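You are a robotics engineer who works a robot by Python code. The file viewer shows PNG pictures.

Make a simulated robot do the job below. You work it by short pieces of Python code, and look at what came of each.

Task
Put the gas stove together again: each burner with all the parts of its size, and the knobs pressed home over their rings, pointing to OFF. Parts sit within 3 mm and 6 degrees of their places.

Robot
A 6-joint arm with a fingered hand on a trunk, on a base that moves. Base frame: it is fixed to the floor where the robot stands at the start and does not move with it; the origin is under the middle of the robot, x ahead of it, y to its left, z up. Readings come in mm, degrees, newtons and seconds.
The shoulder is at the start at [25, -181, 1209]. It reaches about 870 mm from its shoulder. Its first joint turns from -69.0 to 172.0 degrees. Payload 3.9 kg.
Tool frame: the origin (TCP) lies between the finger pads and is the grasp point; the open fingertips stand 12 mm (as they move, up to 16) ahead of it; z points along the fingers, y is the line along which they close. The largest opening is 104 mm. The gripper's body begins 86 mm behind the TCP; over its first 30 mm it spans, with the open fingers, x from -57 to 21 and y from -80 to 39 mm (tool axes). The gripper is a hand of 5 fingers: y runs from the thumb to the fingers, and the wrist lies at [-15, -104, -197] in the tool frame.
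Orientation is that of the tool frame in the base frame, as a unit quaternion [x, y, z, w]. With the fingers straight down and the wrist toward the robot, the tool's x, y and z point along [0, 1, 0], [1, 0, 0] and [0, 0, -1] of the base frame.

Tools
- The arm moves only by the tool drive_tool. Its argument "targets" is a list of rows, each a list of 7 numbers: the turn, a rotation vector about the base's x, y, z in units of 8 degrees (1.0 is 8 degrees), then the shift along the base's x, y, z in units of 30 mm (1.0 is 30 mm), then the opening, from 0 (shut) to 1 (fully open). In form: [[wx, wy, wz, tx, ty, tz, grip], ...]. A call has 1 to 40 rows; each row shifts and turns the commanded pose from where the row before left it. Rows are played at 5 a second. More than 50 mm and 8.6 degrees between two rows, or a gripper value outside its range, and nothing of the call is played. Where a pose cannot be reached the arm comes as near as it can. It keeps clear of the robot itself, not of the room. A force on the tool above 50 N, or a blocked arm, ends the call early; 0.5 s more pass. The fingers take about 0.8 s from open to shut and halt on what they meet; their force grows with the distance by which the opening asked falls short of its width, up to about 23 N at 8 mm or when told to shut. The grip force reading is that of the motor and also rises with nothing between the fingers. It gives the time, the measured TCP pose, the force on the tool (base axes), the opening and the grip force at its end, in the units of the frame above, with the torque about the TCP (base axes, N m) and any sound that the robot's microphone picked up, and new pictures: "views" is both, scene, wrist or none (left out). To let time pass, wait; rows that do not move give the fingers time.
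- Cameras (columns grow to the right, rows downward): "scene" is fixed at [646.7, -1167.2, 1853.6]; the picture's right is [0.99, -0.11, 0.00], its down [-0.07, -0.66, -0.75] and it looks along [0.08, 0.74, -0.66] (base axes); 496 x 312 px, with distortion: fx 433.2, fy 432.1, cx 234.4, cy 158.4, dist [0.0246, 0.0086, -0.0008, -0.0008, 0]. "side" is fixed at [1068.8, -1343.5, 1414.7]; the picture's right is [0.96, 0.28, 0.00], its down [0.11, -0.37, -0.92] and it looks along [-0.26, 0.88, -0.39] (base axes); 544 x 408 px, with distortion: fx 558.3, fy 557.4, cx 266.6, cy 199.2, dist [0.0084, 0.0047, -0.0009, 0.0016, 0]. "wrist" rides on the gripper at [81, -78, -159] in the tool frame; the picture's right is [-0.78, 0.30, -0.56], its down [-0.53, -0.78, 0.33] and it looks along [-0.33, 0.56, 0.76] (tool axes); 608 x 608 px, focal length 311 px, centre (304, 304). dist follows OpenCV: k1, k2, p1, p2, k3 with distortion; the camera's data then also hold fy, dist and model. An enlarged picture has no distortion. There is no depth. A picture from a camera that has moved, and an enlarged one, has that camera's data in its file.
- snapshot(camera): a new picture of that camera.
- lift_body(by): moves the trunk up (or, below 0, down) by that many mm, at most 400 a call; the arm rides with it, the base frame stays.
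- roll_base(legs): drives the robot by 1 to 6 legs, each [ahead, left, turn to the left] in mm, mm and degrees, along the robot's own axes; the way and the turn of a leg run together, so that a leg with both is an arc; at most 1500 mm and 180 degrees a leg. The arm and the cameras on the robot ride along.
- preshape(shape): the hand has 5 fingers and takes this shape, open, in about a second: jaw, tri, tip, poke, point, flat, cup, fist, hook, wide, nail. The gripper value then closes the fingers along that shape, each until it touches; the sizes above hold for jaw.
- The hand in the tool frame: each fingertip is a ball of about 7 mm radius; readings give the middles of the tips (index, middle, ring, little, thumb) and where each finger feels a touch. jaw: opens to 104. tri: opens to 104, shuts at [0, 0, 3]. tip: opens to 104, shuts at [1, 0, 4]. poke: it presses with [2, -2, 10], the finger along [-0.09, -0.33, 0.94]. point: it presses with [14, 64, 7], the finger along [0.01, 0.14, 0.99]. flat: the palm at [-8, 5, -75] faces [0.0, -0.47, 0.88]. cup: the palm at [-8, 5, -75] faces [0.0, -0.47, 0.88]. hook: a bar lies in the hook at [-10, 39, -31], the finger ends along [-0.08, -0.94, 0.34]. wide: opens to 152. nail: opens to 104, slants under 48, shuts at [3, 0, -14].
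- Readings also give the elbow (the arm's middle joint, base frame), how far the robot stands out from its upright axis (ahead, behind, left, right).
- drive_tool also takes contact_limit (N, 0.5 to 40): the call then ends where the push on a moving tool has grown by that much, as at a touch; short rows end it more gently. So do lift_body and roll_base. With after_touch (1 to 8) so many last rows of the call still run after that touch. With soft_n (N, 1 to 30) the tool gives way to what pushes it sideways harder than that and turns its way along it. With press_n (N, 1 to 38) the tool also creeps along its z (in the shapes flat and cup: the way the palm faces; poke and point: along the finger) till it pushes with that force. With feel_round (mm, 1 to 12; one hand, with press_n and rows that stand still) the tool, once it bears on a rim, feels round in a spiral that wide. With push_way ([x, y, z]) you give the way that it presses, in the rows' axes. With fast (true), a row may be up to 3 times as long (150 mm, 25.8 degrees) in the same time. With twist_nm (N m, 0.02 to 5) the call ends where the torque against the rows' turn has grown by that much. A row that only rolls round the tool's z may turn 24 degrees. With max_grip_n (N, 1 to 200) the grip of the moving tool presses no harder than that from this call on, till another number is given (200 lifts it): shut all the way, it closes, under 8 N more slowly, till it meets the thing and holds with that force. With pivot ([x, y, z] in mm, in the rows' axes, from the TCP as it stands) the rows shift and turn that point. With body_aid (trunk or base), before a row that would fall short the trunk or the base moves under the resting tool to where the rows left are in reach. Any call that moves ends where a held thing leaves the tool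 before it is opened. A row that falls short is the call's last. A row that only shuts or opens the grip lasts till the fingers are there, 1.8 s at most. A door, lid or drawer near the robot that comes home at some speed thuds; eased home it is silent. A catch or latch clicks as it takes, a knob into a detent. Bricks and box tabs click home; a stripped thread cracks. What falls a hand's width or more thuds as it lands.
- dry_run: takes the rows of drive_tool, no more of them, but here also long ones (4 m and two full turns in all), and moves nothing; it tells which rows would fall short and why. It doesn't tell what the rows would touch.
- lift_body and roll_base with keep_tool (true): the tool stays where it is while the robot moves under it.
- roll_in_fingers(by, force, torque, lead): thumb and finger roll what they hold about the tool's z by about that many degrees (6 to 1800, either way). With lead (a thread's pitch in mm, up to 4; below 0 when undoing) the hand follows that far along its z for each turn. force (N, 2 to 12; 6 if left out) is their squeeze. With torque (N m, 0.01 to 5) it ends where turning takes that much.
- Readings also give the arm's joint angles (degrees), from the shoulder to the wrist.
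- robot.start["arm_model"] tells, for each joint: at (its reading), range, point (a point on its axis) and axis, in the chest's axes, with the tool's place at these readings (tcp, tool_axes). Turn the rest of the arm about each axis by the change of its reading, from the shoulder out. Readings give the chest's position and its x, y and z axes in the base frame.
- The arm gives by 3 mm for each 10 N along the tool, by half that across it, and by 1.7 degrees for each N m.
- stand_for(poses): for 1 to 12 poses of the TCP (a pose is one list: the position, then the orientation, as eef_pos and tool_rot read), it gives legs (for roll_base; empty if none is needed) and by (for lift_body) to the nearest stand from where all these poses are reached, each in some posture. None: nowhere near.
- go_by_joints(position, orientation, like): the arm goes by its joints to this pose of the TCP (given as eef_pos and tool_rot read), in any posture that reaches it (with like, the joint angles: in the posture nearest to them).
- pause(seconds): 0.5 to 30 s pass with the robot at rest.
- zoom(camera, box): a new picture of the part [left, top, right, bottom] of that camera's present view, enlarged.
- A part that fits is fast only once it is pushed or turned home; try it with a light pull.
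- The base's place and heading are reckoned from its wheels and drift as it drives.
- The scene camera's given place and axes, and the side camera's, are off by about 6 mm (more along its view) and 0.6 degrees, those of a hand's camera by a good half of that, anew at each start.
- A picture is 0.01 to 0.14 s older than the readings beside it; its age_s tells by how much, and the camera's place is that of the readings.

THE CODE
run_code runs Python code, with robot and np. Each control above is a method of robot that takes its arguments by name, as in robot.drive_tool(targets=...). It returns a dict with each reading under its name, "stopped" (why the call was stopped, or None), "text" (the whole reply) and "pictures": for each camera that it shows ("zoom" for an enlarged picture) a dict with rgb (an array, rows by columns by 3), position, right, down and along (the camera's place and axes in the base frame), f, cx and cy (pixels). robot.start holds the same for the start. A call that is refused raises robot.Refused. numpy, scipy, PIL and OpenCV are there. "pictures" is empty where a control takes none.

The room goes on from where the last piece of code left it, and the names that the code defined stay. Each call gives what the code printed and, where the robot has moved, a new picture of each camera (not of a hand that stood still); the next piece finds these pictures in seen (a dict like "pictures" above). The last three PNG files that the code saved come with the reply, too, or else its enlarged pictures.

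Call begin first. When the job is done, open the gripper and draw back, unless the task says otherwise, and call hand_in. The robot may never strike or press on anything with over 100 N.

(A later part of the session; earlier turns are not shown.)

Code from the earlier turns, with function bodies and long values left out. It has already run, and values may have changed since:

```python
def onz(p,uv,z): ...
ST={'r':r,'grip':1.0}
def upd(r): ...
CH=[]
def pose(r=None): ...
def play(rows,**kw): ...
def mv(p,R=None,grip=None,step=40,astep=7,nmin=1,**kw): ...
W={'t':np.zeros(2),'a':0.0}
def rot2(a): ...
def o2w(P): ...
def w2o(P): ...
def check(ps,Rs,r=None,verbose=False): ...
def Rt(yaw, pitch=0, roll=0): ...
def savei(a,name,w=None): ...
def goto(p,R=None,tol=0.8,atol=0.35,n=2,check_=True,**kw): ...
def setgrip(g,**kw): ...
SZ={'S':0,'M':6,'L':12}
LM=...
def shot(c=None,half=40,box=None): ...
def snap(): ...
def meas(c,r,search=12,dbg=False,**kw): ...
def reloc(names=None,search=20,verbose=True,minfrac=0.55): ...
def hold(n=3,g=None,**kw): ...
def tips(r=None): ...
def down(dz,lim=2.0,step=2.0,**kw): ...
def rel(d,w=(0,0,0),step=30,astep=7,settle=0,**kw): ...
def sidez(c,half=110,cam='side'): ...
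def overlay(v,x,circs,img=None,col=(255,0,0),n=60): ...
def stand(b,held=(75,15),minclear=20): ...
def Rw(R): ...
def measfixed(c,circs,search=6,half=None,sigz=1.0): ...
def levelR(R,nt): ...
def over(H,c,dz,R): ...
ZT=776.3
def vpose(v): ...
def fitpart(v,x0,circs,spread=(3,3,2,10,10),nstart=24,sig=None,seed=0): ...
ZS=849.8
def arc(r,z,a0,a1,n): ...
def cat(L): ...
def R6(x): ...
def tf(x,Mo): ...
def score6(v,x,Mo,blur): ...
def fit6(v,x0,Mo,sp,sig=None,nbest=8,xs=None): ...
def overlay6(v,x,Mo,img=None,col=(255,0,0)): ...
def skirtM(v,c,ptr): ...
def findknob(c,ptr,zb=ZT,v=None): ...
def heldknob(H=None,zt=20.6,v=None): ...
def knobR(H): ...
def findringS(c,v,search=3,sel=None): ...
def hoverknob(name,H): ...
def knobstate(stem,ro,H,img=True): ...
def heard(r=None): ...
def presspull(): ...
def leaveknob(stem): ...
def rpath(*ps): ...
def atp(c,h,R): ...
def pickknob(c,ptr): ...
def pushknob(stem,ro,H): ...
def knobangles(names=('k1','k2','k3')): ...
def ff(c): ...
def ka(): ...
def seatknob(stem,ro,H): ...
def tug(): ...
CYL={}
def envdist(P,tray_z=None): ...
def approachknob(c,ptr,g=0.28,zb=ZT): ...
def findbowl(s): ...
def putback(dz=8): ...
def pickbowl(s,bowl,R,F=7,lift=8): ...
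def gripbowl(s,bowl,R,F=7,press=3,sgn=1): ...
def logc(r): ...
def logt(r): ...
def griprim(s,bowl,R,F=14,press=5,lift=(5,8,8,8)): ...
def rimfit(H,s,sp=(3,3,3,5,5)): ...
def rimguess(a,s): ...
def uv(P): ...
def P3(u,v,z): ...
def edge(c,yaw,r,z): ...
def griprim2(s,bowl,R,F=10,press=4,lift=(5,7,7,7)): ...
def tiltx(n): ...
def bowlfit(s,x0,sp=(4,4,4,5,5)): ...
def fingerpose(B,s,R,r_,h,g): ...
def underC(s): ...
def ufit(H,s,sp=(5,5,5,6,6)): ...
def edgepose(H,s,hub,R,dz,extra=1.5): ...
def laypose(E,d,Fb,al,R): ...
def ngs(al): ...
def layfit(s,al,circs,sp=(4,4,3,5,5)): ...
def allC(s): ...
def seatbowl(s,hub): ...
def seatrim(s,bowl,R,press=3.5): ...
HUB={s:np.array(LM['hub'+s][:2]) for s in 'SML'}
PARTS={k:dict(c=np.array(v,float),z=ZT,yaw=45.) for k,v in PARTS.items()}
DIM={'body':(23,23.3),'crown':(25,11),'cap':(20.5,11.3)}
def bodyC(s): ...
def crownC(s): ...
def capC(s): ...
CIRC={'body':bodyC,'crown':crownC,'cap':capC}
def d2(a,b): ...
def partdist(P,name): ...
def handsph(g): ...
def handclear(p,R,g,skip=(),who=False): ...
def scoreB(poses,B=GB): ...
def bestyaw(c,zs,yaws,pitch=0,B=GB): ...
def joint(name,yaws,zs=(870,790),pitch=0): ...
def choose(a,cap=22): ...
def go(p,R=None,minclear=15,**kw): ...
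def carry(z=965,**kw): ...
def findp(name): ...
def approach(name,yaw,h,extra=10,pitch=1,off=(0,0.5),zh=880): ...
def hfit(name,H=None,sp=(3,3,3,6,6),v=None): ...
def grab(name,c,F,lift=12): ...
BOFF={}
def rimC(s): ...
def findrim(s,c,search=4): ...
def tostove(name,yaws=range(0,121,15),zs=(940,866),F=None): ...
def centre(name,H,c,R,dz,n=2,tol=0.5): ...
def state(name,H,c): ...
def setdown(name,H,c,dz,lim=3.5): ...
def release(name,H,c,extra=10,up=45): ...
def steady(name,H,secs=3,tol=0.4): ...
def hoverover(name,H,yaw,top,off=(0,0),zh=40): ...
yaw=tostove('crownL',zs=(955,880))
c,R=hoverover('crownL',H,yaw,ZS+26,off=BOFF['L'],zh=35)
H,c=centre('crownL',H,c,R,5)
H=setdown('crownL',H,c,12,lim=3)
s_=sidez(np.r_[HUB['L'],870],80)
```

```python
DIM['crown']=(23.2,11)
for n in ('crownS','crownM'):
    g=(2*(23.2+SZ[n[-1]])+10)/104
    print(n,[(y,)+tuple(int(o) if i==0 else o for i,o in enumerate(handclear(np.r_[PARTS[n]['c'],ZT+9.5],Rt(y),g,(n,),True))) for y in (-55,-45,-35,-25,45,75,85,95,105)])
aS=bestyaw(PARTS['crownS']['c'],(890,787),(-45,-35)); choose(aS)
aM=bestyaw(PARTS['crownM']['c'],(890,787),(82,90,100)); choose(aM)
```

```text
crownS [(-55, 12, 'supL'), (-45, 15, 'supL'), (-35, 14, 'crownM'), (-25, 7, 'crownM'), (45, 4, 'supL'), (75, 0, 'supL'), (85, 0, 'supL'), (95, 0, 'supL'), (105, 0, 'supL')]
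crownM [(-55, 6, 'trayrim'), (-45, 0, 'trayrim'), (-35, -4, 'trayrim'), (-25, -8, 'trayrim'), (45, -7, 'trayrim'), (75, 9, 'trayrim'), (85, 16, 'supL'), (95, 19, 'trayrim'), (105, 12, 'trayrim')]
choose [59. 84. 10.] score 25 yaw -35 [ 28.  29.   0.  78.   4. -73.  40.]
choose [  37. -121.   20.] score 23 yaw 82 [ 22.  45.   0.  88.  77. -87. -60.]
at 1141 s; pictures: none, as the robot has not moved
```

```python
def steady(name,H,secs=4,tol=0.6):
    r=upd(robot.pause(seconds=1)); H=hfit(name,H); r=upd(robot.pause(seconds=secs)); H2=hfit(name,H); dc=np.linalg.norm(H2['ct']-H['ct']); da=np.degrees(np.linalg.norm(H2['nt']-H['nt'])); print('creep %.2f mm %.2f deg'%(dc,da))
    savei(overlay(H2['v'],H2['x'],H2['circs']),'a.png',500)
    if dc>tol or da>1.6 or H2['fr']<0.4 or H2['x'][2]-PARTS[name]['z']<5: raise RuntimeError('not steady')
    return H2
def lowgrab(name,c,F=8):
    r=down(5,lim=2,step=1); r=hold(3,press_n=3); logt(r); print(tips()[[0,1,4],2]-ZT)
    x,fr,v=findp(name)(c); p,R=vpose(v); print('part in tool',(x[:3]-p)@R)
    H=grab(name,x[:3],F); return steady(name,H)
r=carry(); r=stand((59,84,10),held=(60,15))
c,v=approach('crownS',-40,9,extra=10,pitch=1.2)
H=lowgrab('crownS',c)
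```

```text
stand [58.  87.7 10.2] u 70 sweep 51 51 None gap 83.7 gf 0.0
hand clear (np.float64(17.566536320238686), 'crownM')
reloc ['crownS', 'crownM'] t [-10.11  -6.56] a 4.43 res [0.24 0.24]
servo 1 err [-0.54  0.27] fr 0.97 z 774.7
servo 0 err [-0.19  0.16] fr 0.88 z 776.6
z 785.8 F [-0.1, 0.2, -0.2] gap 56.0 gf 0.1 [[8.8, 35.0, 3.9], [-8.1, 35.2, 3.5], [0.1, -35.7, 2.9]] touch [] None
tip heights [6.51 6.92 5.67]
z 786.9 F [0.8, 0.3, 3.0] gap 56.1 gf 0.2 [[8.8, 35.0, 3.9], [-8.1, 35.2, 3.5], [-0.3, -37.0, 2.3]] touch [[4.5, -41.4, 11.5]] None
[7.51 7.93 7.44]
part in tool [-0.27  0.33  8.19]
z 786.1 F [-0.6, 0.4, 3.3] gap 37.9 gf 8.0 [[9.2, 23.4, 4.3], [-7.7, 23.9, 4.0], [0.1, -32.1, 3.1]] touch [[8.0, 19.0, 4.9], [-5.9, 18.6, 4.5], [1.6, -29.1, 6.6]] None
z 798.3 F [-0.6, 0.3, -0.9] gap 37.7 gf 8.0 [[9.2, 23.4, 4.3], [-9.0, 22.5, 3.1], [-0.8, -31.0, 3.3]] touch [[8.4, 20.3, 5.1], [-7.4, 18.8, 4.9], [-0.1, -26.4, 4.1]] None
held [ 0.3  -2.63  9.27] tilt(world) 1.3 0.4 n_tool [-0.01, 0.041, -0.999] fr 0.97
held [ 0.35 -2.6   9.31] tilt(world) 1.5 0.3 n_tool [-0.014, 0.043, -0.999] fr 0.98
held [ 0.48 -3.12  9.12] tilt(world) 1.7 -0.2 n_tool [-0.022, 0.038, -0.999] fr 0.98
creep 0.57 mm 0.55 deg
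at 1164 s; pictures: scene, wrist, side, a.png
```

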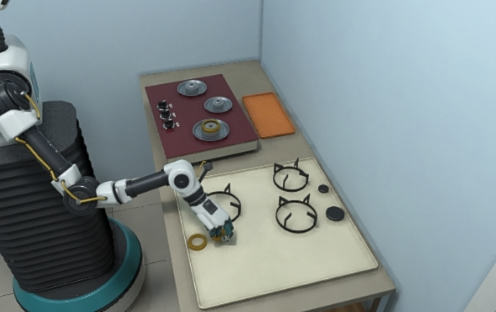

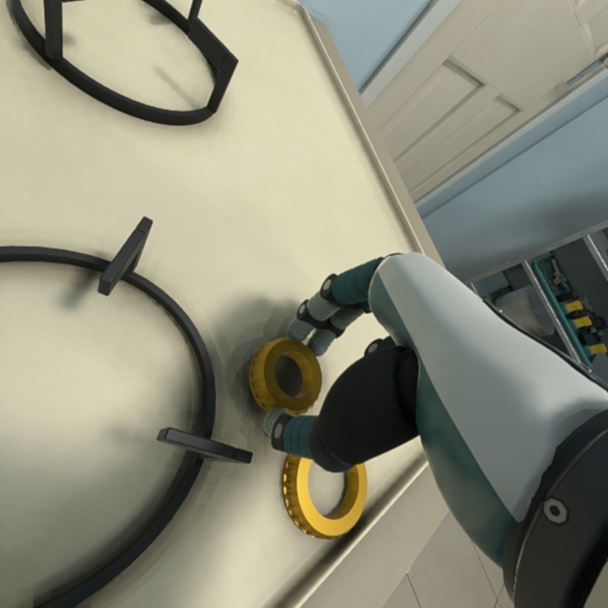

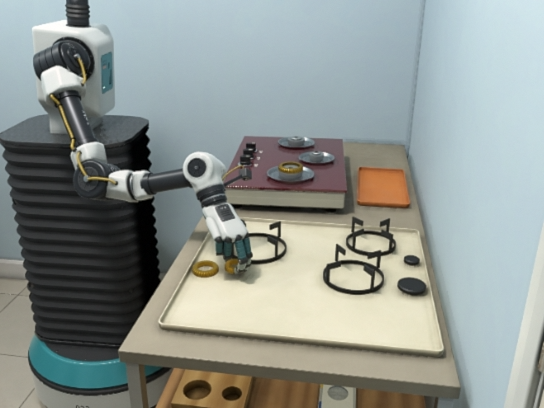

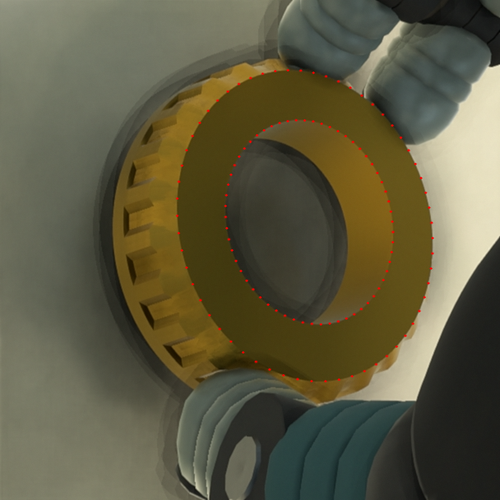

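```python
LM.pop('crownS'); PARTS.pop('crownS')
r=rel((0,0,70),step=14)
yaw=tostove('crownS',zs=(955,880)); c,R=hoverover('crownS',H,yaw,ZS+26,off=BOFF['S'],zh=35)
H,c=centre('crownS',H,c,R,5)
```

```text
choose [59. 84. 30.] score 23 yaw 60 [ 57.  -0.   0.  63.  17. -82. -27.]
stand [57.  84.2 30. ] u 68 sweep 42 42 None gap 0.0 gf 7.5
bowl [771.6  226.04 851.05] fr 0.64
held [-0.28 -5.24  9.64] tilt(world) -3.4 5.1 n_tool [-0.055, 0.134, -0.989] fr 0.19
  err [2.52 3.17] height over stove 27.7 fr 0.57
held [ 2.58 -5.29 11.88] tilt(world) -7.3 4.9 n_tool [-0.014, 0.188, -0.982] fr 0.19
  err [ 1.97 -1.29] height over stove 24.8 fr 0.59
held [ 1.65 -7.9  13.25] tilt(world) -8.5 8.0 n_tool [-0.049, 0.235, -0.971] fr 0.21
  err [0.87 1.99] height over stove 23.0 fr 0.62
at 1178 s; pictures: scene, wrist, side, a.png
```

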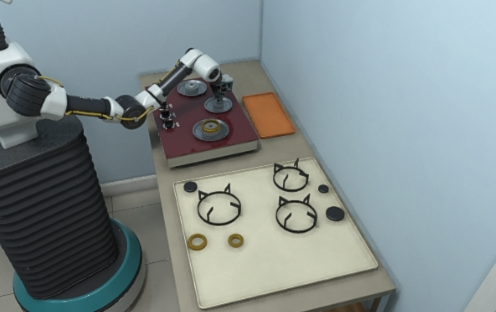

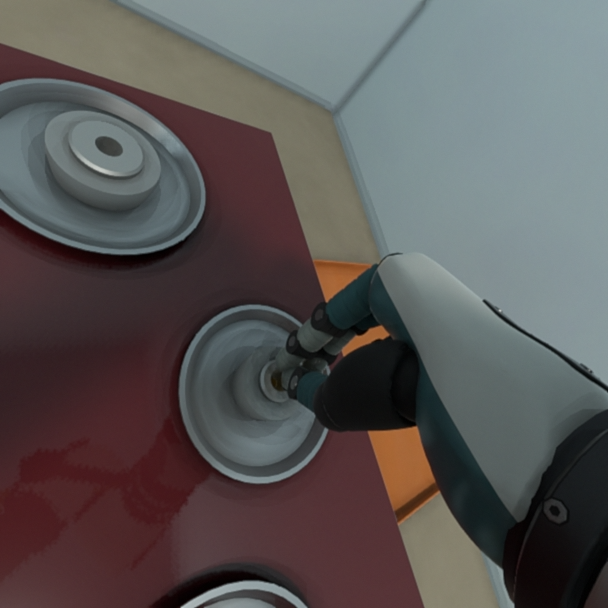

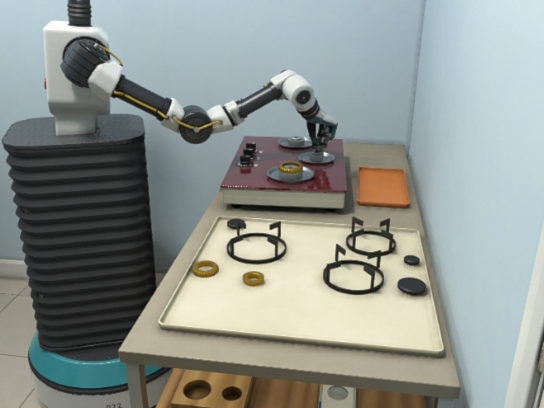

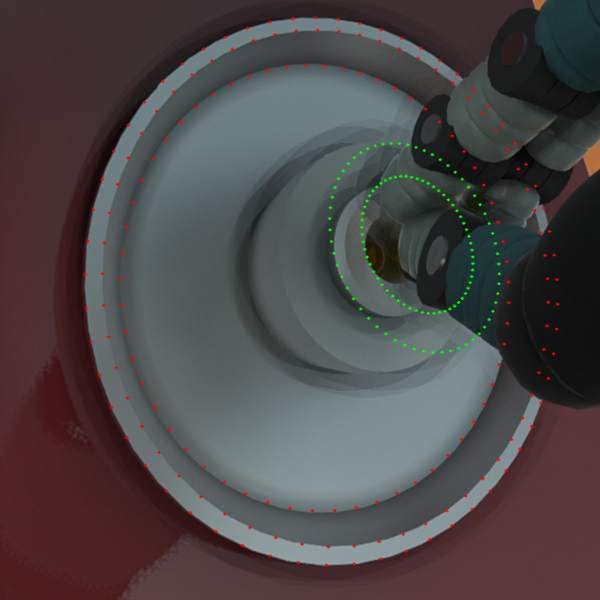

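```python
print(heard())
setgrip(0.5); r=rel((0,0,50),step=15)
s_=sidez(np.r_[730,-340,785],70); savei(s_['rgb'],'b.png',800)
s_=sidez(np.r_[730,-340,785],70,'scene'); savei(s_['rgb'],'c.png',600)
```

```text
[]
at 1180 s; pictures: scene, wrist, side, b.png, c.png
```

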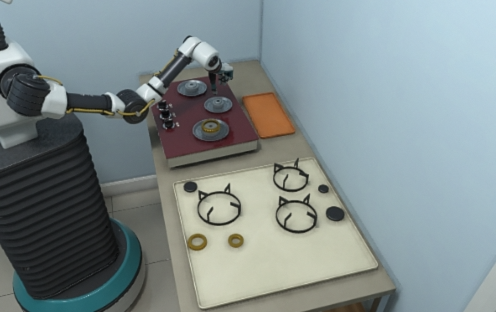

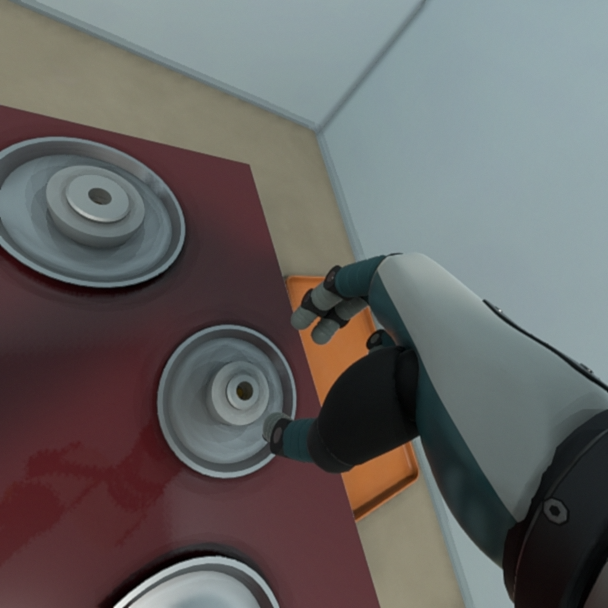

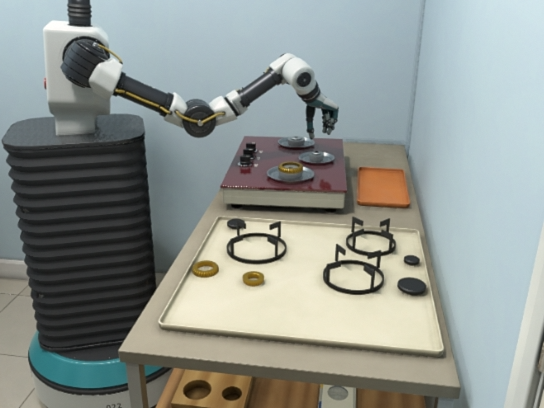

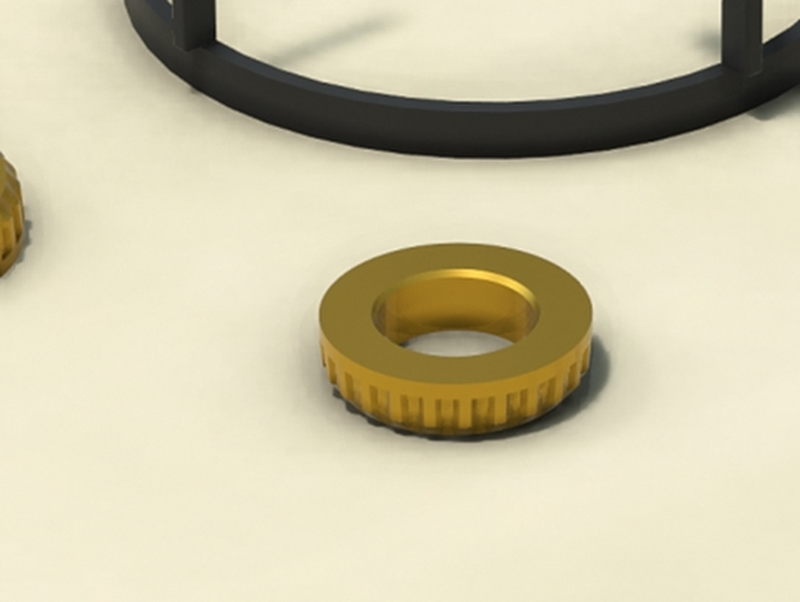

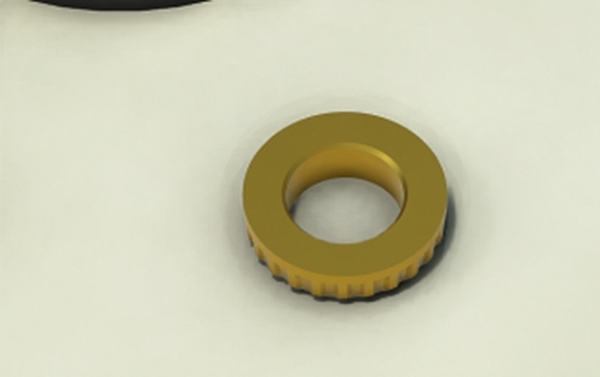

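```python
SND=[]
def upd(r):
    ST['r']=r
    if 'chest position' in r: CH.append((r['trunk travel left (down, up)'][0],r['robot x, y, heading'],r['chest position'],r['chest axes']))
    h=heard(r)
    if h: SND.append((r['time_s'],h)); print('SOUND',h)
    if ST.get('hold') is not None and (r['finger_gap']<ST['hold']-7 or 'left the tool' in str(r['stopped'])):
        ST['hold']=None; raise RuntimeError('lost the part: gap %s %s'%(r['finger_gap'],r['stopped']))
    return r
r=carry(); r=stand((37,-121,20),held=(60,15))
upd(robot.preshape(shape='nail')); ST['grip']=1
r=goto(w2o(P3(640,-480,900)),Rw(Rt(15,0)),n=0)
ims=[]
for g in (0.72,0.6,0.52,0.44):
    setgrip(g); r=hold(3); p,R=pose(); print(g,r['finger_gap'],np.round((tips()-p)@R,1).tolist())
    ims.append(sidez(o2w(p)+[0,0,20],65)['rgb'])
savei(np.vstack([np.hstack(ims[:2]),np.hstack(ims[2:])]),'a.png',1200)
```

```text
stand [  31.7 -123.5   20.1] u 14 sweep 51 51 None gap 51.8 gf 0.0
0.72 74.7 [[-0.5, 44.4, 4.1], [-8.6, -4.6, -47.4], [-24.9, -7.0, -55.8], [-35.7, -8.1, -62.3], [-0.3, -46.3, 3.0]]
0.6 62.1 [[-0.2, 37.2, -3.5], [-8.8, -3.8, -47.1], [-24.5, -7.4, -54.8], [-37.2, -7.4, -61.4], [0.1, -38.7, -4.0]]
0.52 54.3 [[-0.1, 34.5, -9.0], [-8.5, -3.4, -46.4], [-25.0, -7.9, -55.8], [-36.2, -8.0, -62.0], [-0.4, -34.0, -10.6]]
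0.44 45.8 [[0.9, 29.9, -14.6], [-8.5, -3.4, -46.4], [-25.2, -6.7, -55.8], [-36.2, -8.0, -62.0], [0.1, -31.0, -15.4]]
at 1198 s; pictures: scene, wrist, side, a.png
```

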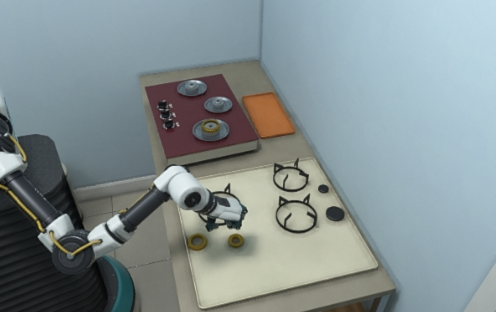

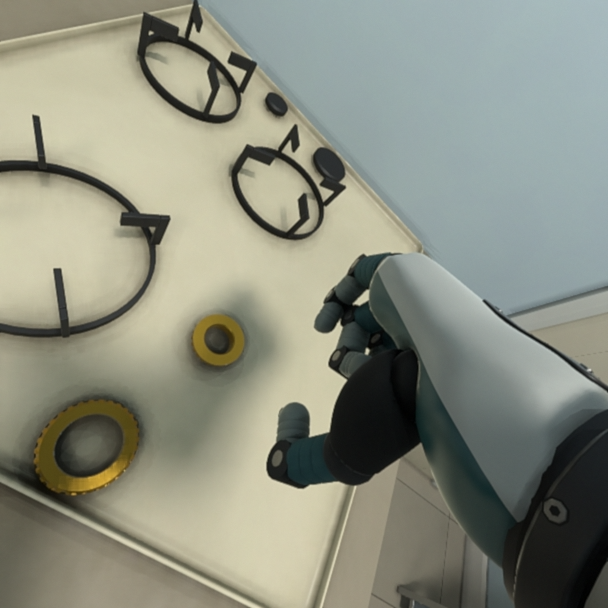

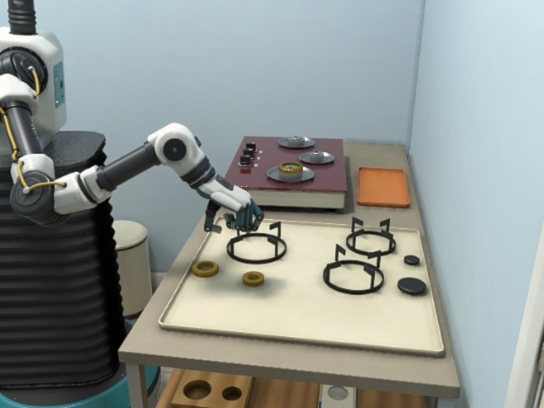

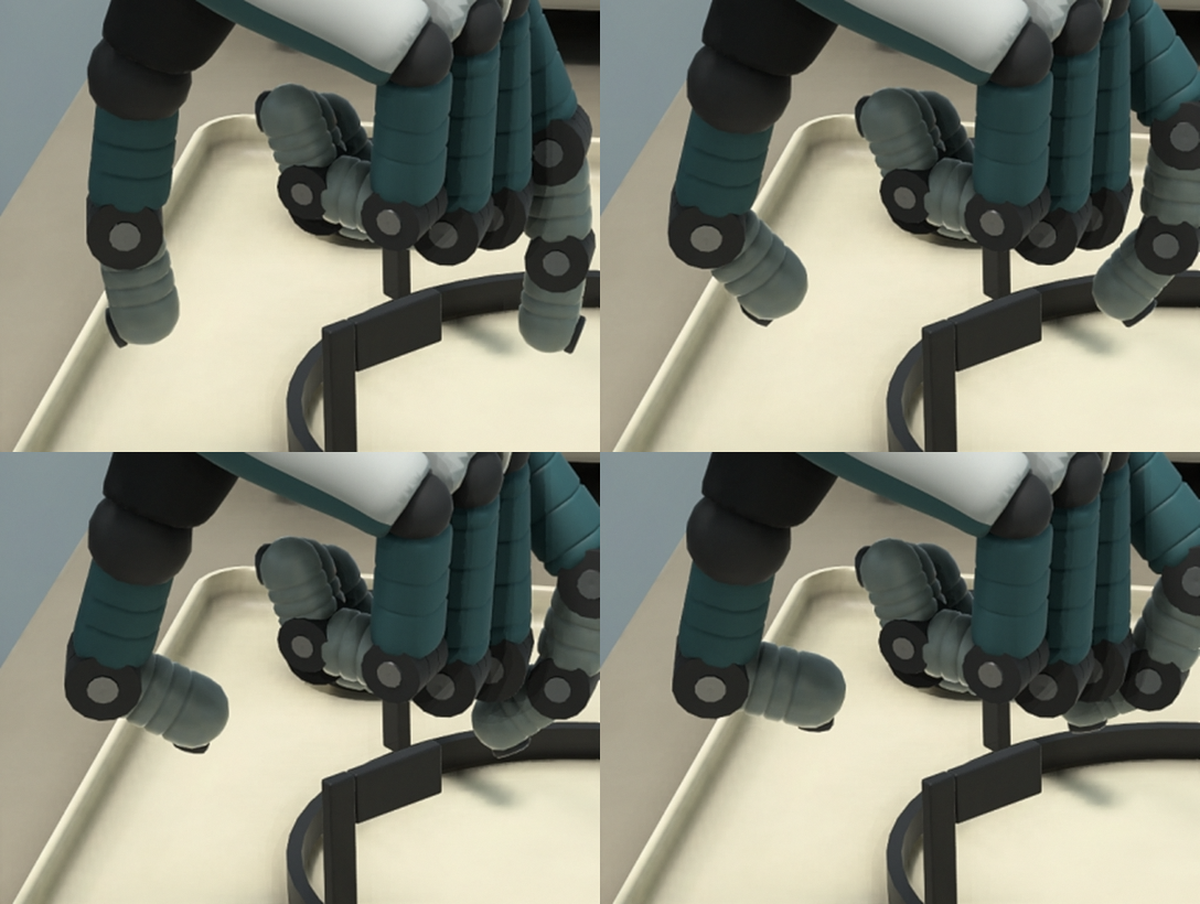

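```python
upd(robot.preshape(shape='tri')); ST['grip']=1
a=sidez(np.r_[PARTS['capL']['c']+[0,40],785],100)['rgb']; b=sidez(np.r_[670,-340,785],100)['rgb']
savei(a,'a.png',1100); savei(b,'b.png',1100)
snap(); v=shot(w2o(np.r_[PARTS['capL']['c'],783]),40); savei(v['rgb'],'c.png',600)
```

```text
at 1199 s; pictures: scene, wrist, side, a.png, b.png, c.png
```

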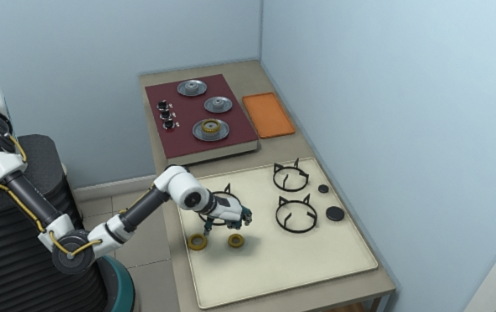

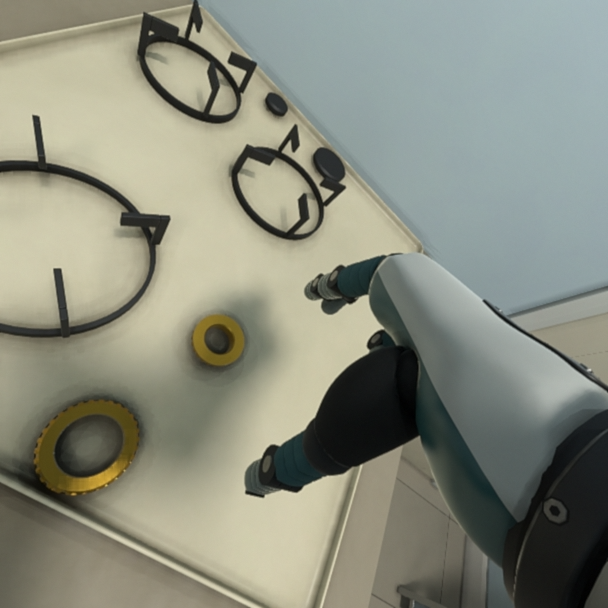

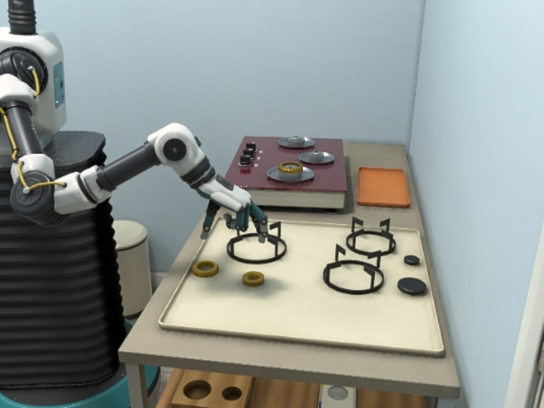

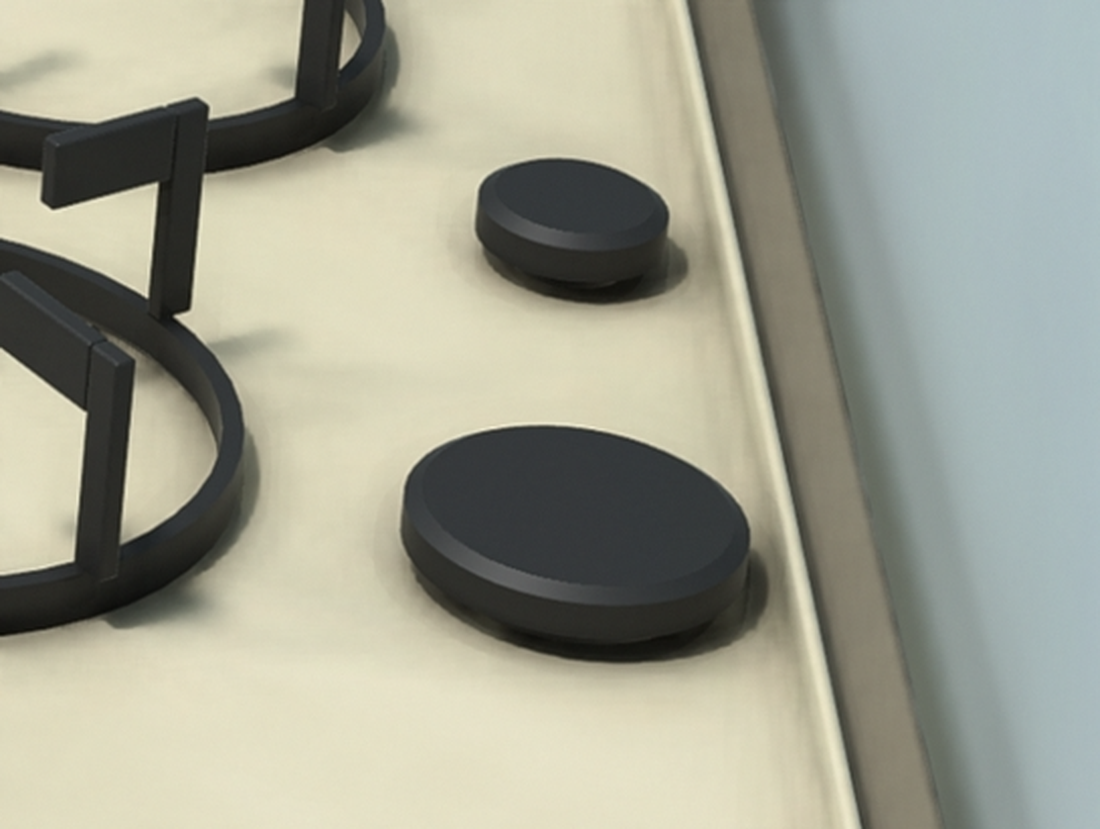

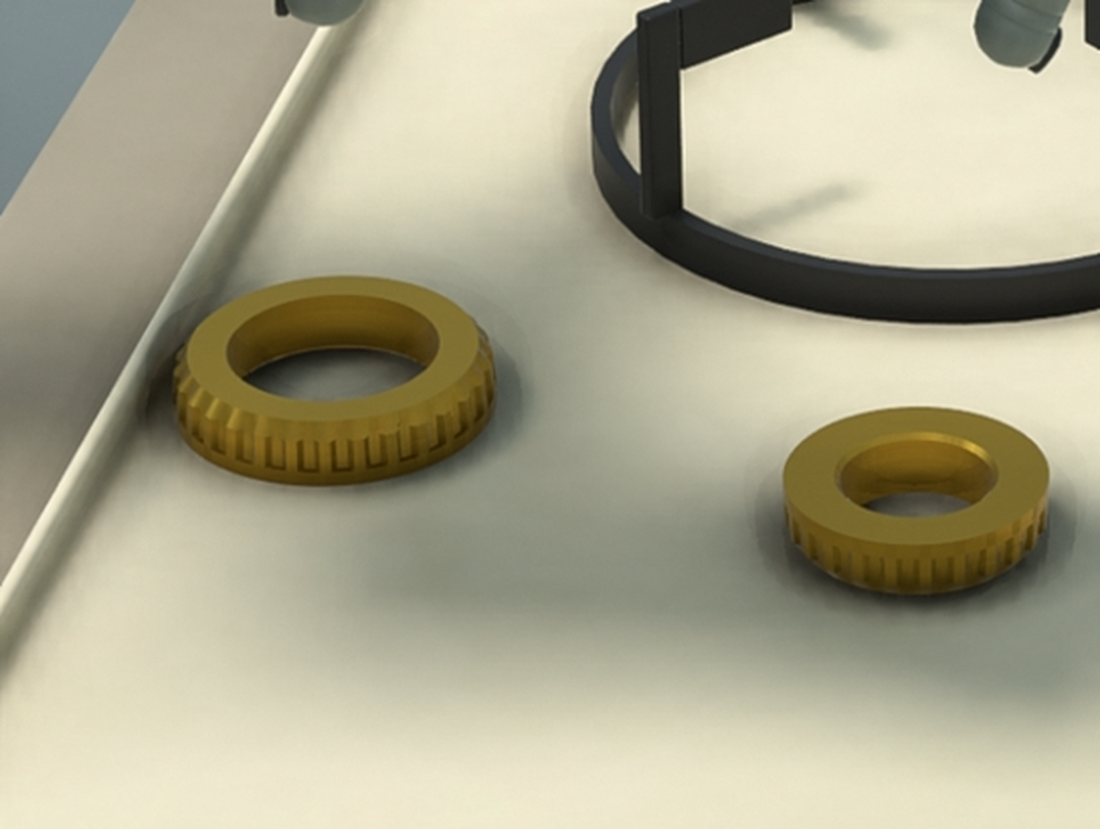

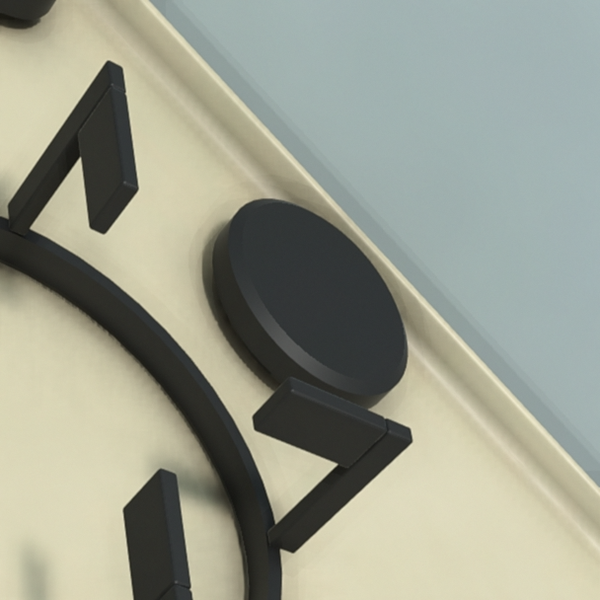

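```python
def crownUC(s): d=SZ[s]; return [(15.0+d,12),(23.1+d,12)]
reloc(['crownM','capL','capS'],search=20)
v=ST['w']; c0=onz(v,np.array([[218,340.]]),ZT+12); c0[2]=ZT
x,fr,v=measfixed(c0,crownUC('S'),search=6); print(x,fr,o2w(x[:3]),uv(x[:3])); savei(overlay(v,x,crownUC('S')),'a.png',500)
PARTS['crownS']=dict(c=o2w(x[:3])[:2],z=ZT); LM['crownSU']=(*o2w(x[:3])[:2],788.3,23.1)
g=(58.4+10)/104
print([(y,)+tuple(int(o) if i==0 else o for i,o in enumerate(handclear(np.r_[PARTS['crownS']['c'],ZT+20],Rt(y),g,('crownS','crownM'),True))) for y in range(0,106,15)])
check([w2o(np.r_[PARTS['crownM']['c'],z]) for z in (890,787)]+[w2o(np.r_[PARTS['crownS']['c'],z]) for z in (810,800)],[Rw(Rt(85,8)),Rw(Rt(85,0)),Rw(Rt(60,0)),Rw(Rt(60,0))],verbose=True);
```

```text
reloc ['crownM', 'capL', 'capS'] t [-8.46 -1.88] a 4.54 res [1.36 0.82 0.62]
[ 712.84 -401.71  777.02   -0.     -0.  ] 0.175 [ 733.91 -345.96  777.02] [[ 678.62 -444.73  777.02]]
[(0, 62, 'supL'), (15, 62, 'supL'), (30, 48, 'supL'), (45, 35, 'supL'), (60, 25, 'supL'), (75, 23, 'supL'), (90, 23, 'supL'), (105, 26, 'supL')]
[ 596. -380.  890.] err 0.0 margin 27 clear 149 [ 25.  56.   0.  92.  96. -88. -56.]
[ 596. -380.  787.] err 0.0 margin 25 clear 57 [ 24.  44.   0.  86.  77. -90. -63.]
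[ 713. -402.  810.] err 0.0 margin 26 clear 65 [ 46.  35.   0.  59.  57. -84. -55.]
[ 713. -402.  800.] err 0.0 margin 32 clear 70 [ 46.  34.   0.  58.  57. -83. -56.]
at 1199 s; pictures: a.png
```

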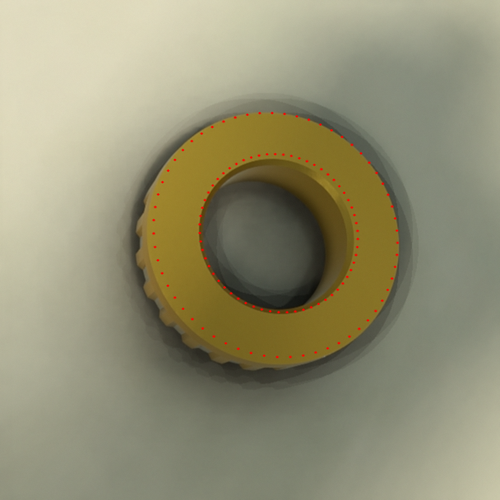

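```python
for r0 in (24,15):
    o=meas(np.r_[x[:2],ZT+12],r0,3,res=0.15); print(o['c'],o['r'],o['frac'])
def crownUC(s): d=SZ[s]; return [(15.0+d,12),(24.0+d,12)]
x,fr,v=measfixed(np.r_[x[:2],ZT],crownUC('S'),search=3); print(x,fr); savei(overlay(v,x,crownUC('S')),'b.png',400)
PARTS['crownS']['c']=o2w(x[:3])[:2]; LM['crownSU']=(*o2w(x[:3])[:2],788.3,24.0); PARTS['crownSU']=PARTS['crownS']; PARTS.pop('crownSU'); DIM['crown']=(24,12)
def crownC(s): d=SZ[s]; return [(13.8+d,12),(21+d,12)]
CIRC['crown']=crownC
c,v=approach('crownM',87,9,extra=9,pitch=1.2)
x,fr,v=findp('crownM')(c); savei(overlay(v,x,crownC('M')),'a.png',500)
```

```text
[ 712.36 -401.84  788.3 ] 23.872372839868024 0.8777777777777778
[ 712.38 -401.84  788.3 ] 14.68595265248682 0.9833333333333333
[ 713.04 -402.02  774.79    0.      0.  ] 0.4625
hand clear (np.float64(17.43133980422265), 'supL')
reloc ['crownM'] t [-9.72 -2.36] a 4.54 res [0.]
servo 1 err [ 0.16 -0.35] fr 0.99 z 776.1
servo 2 err [-0.33 -1.02] fr 0.99 z 775.5
z 787.6 F [0.1, 0.5, -1.4] gap 69.4 gf 0.1 [[7.6, 39.7, 3.8], [-8.6, 41.8, 4.4], [-0.5, -41.8, 3.5]] touch [] None
tip heights [8.35 7.87 6.87]
at 1208 s; pictures: scene, wrist, side, b.png, a.png
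```

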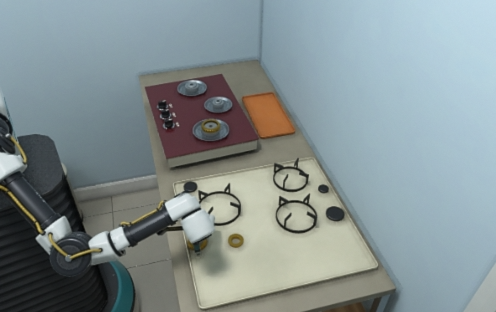

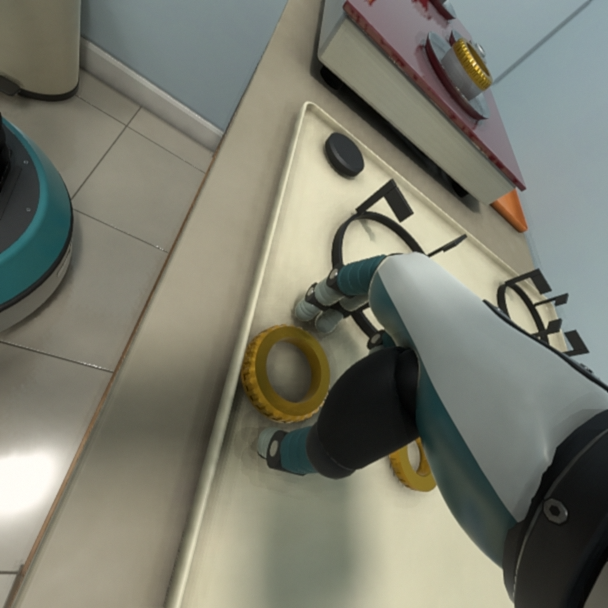

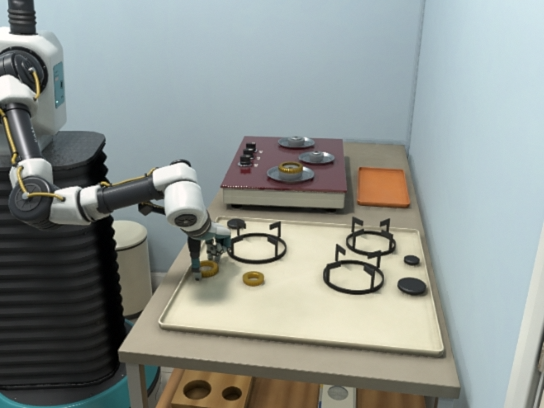

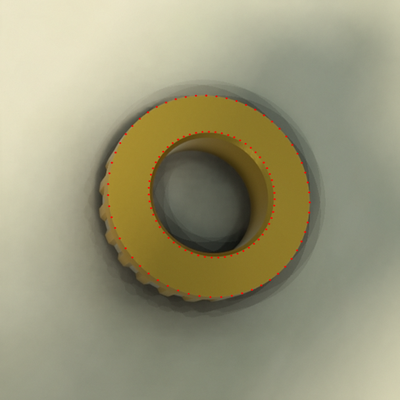

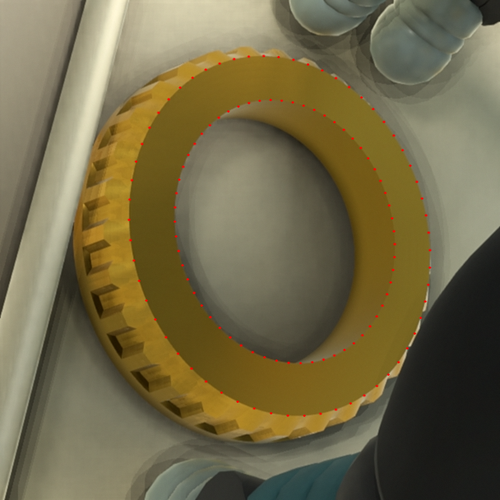

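```python
def crownUC(s): d=SZ[s]; return [(14.7+d,12),(23.85+d,12)]
LM['crownSU']=(*LM['crownSU'][:3],14.7)
r=down(5,lim=2,step=1); r=hold(3,press_n=4); logt(r)
x,fr,v=findp('crownM')(c); p,R=vpose(v); print('part in tool',(x[:3]-p)@R)
H=grab('crownM',x[:3],7,lift=19); ST['hold']=ST['r']['finger_gap']
R=levelR(Rw(Rt(62,0)),H['nt']); cs=w2o(np.r_[PARTS['crownS']['c'],ZT])
r=mv(over(H,cs+np.r_[rot2(-W['a'])@np.array([-55,6.]),0],18,R),R,step=14,astep=5)
snap(); xs,fs,vs=measfixed(cs,crownUC('S'),search=5); print(xs[:3]-cs,fs); H=hfit('crownM',H); cs=np.r_[xs[:2],ZT]
r=goto(over(H,cs,17,R),R,step=12,n=0); H=hfit('crownM',H); print('err',cs[:2]-H['x'][:2],'h',H['x'][2]-ZT); savei(H['v']['rgb'],'a.png',600); savei(vs['rgb'],'b.png',300)
```

```text
z 786.7 F [-0.1, -0.3, 3.3] gap 68.5 gf 0.1 [[7.6, 39.7, 3.8], [-8.6, 41.8, 4.4], [-0.5, -41.8, 3.5]] touch [[4.4, -47.1, 10.7]] None
part in tool [1.12 0.93 9.17]
z 786.6 F [-0.9, -0.8, 3.8] gap 51.9 gf 7.1 [[8.3, 32.8, 3.5], [-9.3, 32.8, 4.4], [0.6, -34.9, 2.4]] touch [[7.4, 28.5, 3.8], [-6.8, 26.9, 3.9], [1.5, -33.6, 7.2]] None
z 802.7 F [-0.2, 0.4, -1.1] gap 51.6 gf 6.8 [[8.3, 32.8, 3.5], [-9.3, 32.8, 4.4], [0.6, -34.9, 2.4]] touch [[7.9, 27.8, 4.0], [-6.7, 26.9, 4.2], [-0.2, -30.3, 3.0]] None
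held [ 0.81 -0.48  9.69] tilt(world) -0.0 -0.7 n_tool [0.009, 0.014, -1.0] fr 0.95
[-1.5  -0.02 -0.2 ] 0.1875
held [ 0.8  -0.48  9.66] tilt(world) 0.4 0.0 n_tool [0.011, 0.014, -1.0] fr 0.93
held [ 0.73 -0.4   9.84] tilt(world) -0.0 0.1 n_tool [0.011, 0.015, -1.0] fr 0.95
err [-0.32  0.46] h 15.225653599703605
at 1217 s; pictures: scene, wrist, side, a.png, b.png
```

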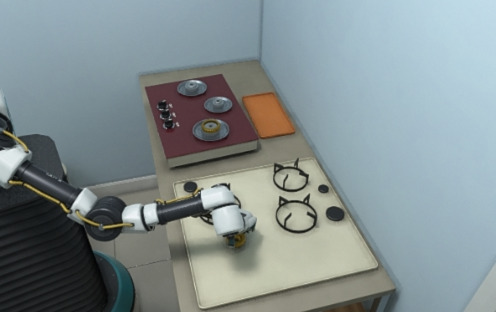

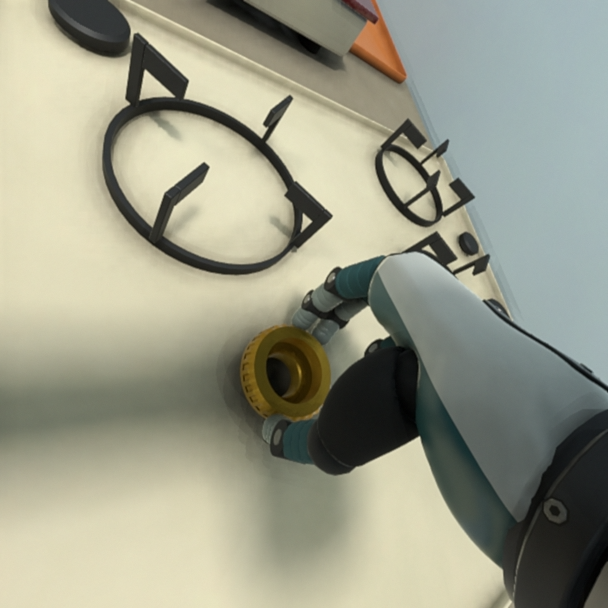

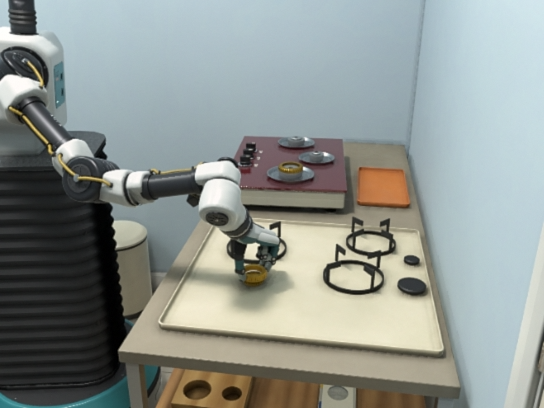

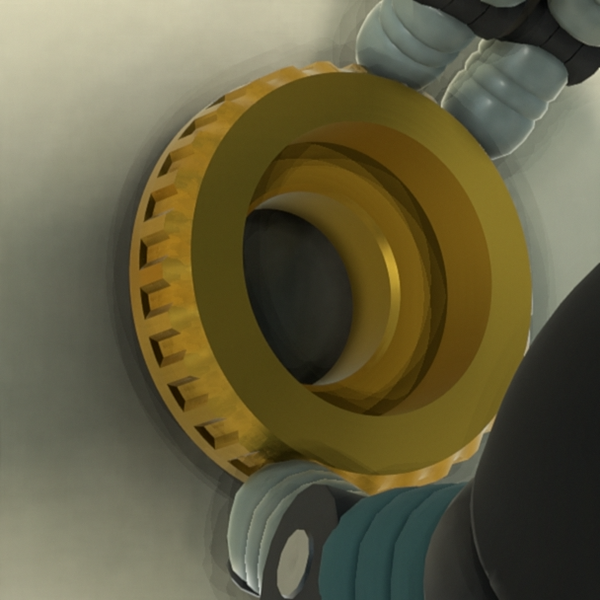

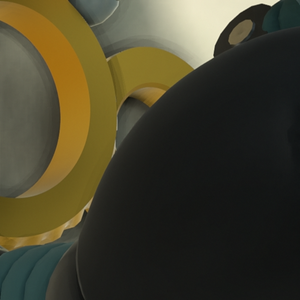

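```python
v=H['v']; xs,fs=fitpart(v,np.r_[H['x'][:2],ZT,0,0],[(14.7,12),(13.8,11.1)],spread=(4,4,.5,.05,.05),sig=(8,8,.5,.05,.05)); e=xs[:2]-H['x'][:2]; print('off',e,fs)
savei(overlay(v,xs,[(14.7,12)]),'b.png',500)
if np.linalg.norm(e)>1 and np.linalg.norm(e)<4: rel(np.r_[e,0])
r=down(7,lim=2.5,step=1.2); logt(r); ST['hold']=None
g=(60+8)/104; r=play([[0]*6+[g]]*4); H=hfit('crownM',H); print('height',H['x'][2]-ZT)
r=down(H['ct'][2]-6.3,lim=2,step=1.2); logt(r); H['ct'][2]=6.3; H=hfit('crownM',H)
savei(H['v']['rgb'],'a.png',500)
s_=sidez(np.r_[PARTS['crownS']['c'],795],60); savei(s_['rgb'],'c.png',600)
```

```text
off [3.05 3.97] 0.2625
z 798.9 F [-0.3, 0.3, -0.8] gap 51.5 gf 7.0 [[8.3, 32.8, 3.5], [-9.3, 32.8, 4.4], [0.6, -34.9, 2.4]] touch [[7.9, 27.9, 3.7], [-7.0, 27.2, 4.3], [0.0, -28.6, 2.8]] stopped in row 6: the force on the tool changed by as much as was asked; the commanded pose now lies on the row's line, as far along as the tool got
held [0.78 0.09 9.5 ] tilt(world) 0.0 0.0 n_tool [0.013, 0.012, -1.0] fr 0.94
height 11.107049224608772
z 793.9 F [-0.3, 0.1, 0.0] gap 68.6 gf 0.1 [[8.2, 40.6, 3.7], [-8.9, 41.2, 3.3], [-0.2, -42.4, 2.3]] touch [] None
held [ 0.68 -0.25  6.04] tilt(world) 0.1 0.0 n_tool [0.014, 0.012, -1.0] fr 0.90
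at 1222 s; pictures: scene, wrist, side, b.png, a.png, c.png
```

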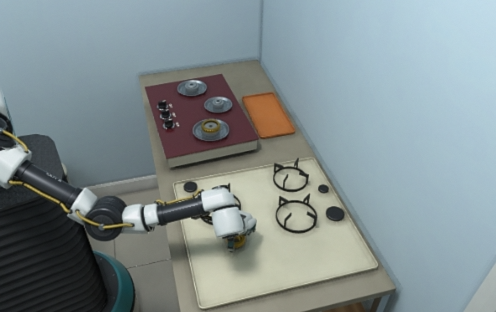

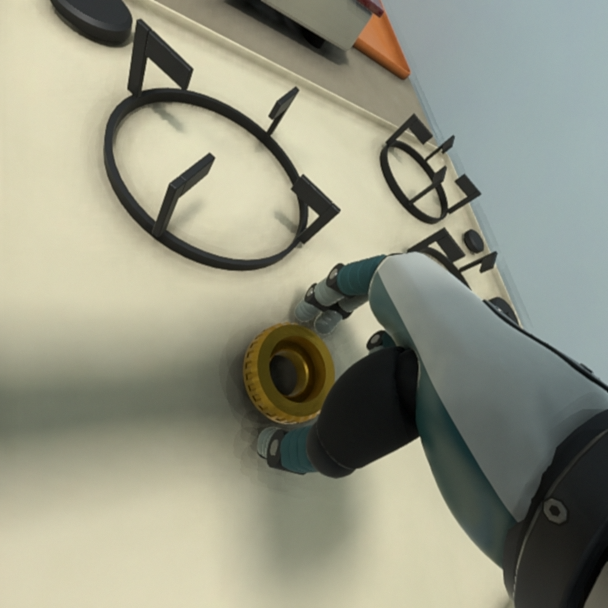

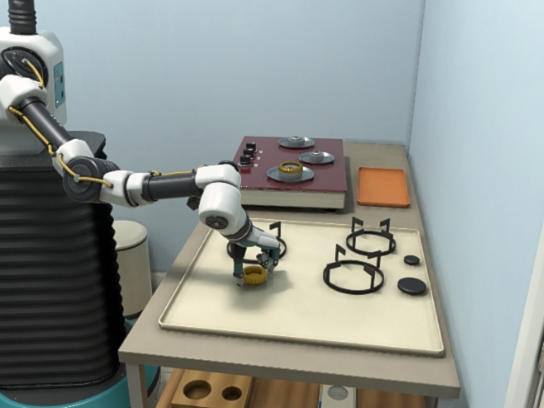

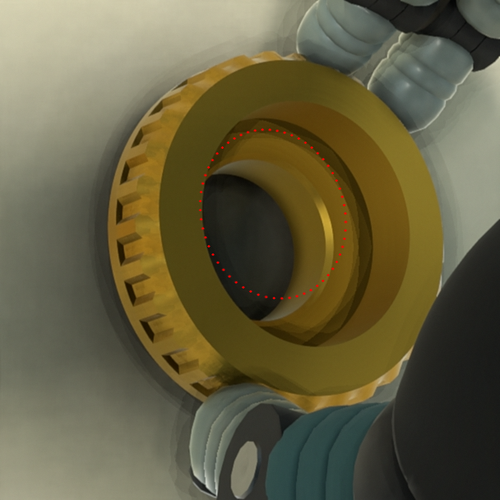

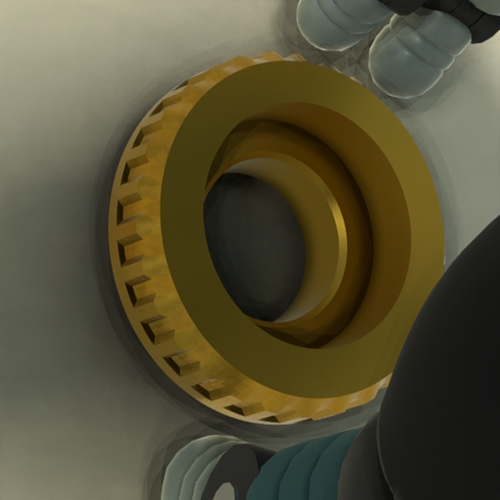

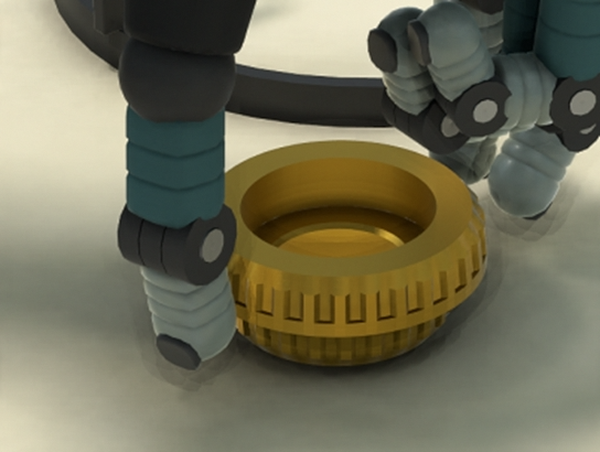

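```python
c=H['x'][:3]; H=grab('crownM',c,8,lift=10); ST['hold']=ST['r']['finger_gap']; H=steady('crownM',H,secs=8)
s_=sidez(np.r_[PARTS['crownS']['c'],800],60); savei(s_['rgb'],'c.png',600)
```

```text
z 793.8 F [0.2, -0.6, 0.0] gap 52.2 gf 8.4 [[7.9, 33.0, 4.6], [-8.0, 31.8, 2.8], [0.2, -35.4, 3.0]] touch [[7.5, 28.1, 4.5], [-7.0, 26.7, 3.7], [-0.7, -30.4, 4.1]] None
z 805.6 F [-0.5, -0.1, -2.1] gap 51.8 gf 8.3 [[7.9, 33.0, 4.6], [-8.0, 31.8, 2.8], [0.2, -35.4, 3.0]] touch [[7.4, 28.1, 4.2], [-6.8, 26.9, 4.4], [0.1, -29.9, 4.4]] None
held [ 0.62 -0.28  5.85] tilt(world) 0.1 -0.7 n_tool [0.024, 0.004, -1.0] fr 0.93
held [ 0.65 -0.28  5.84] tilt(world) 0.2 -0.7 n_tool [0.024, 0.005, -1.0] fr 0.92
held [ 0.98 -0.23  5.72] tilt(world) -1.1 -1.0 n_tool [0.04, 0.019, -0.999] fr 0.90
creep 0.36 mm 1.26 deg
at 1234 s; pictures: scene, wrist, side, a.png, c.png
```

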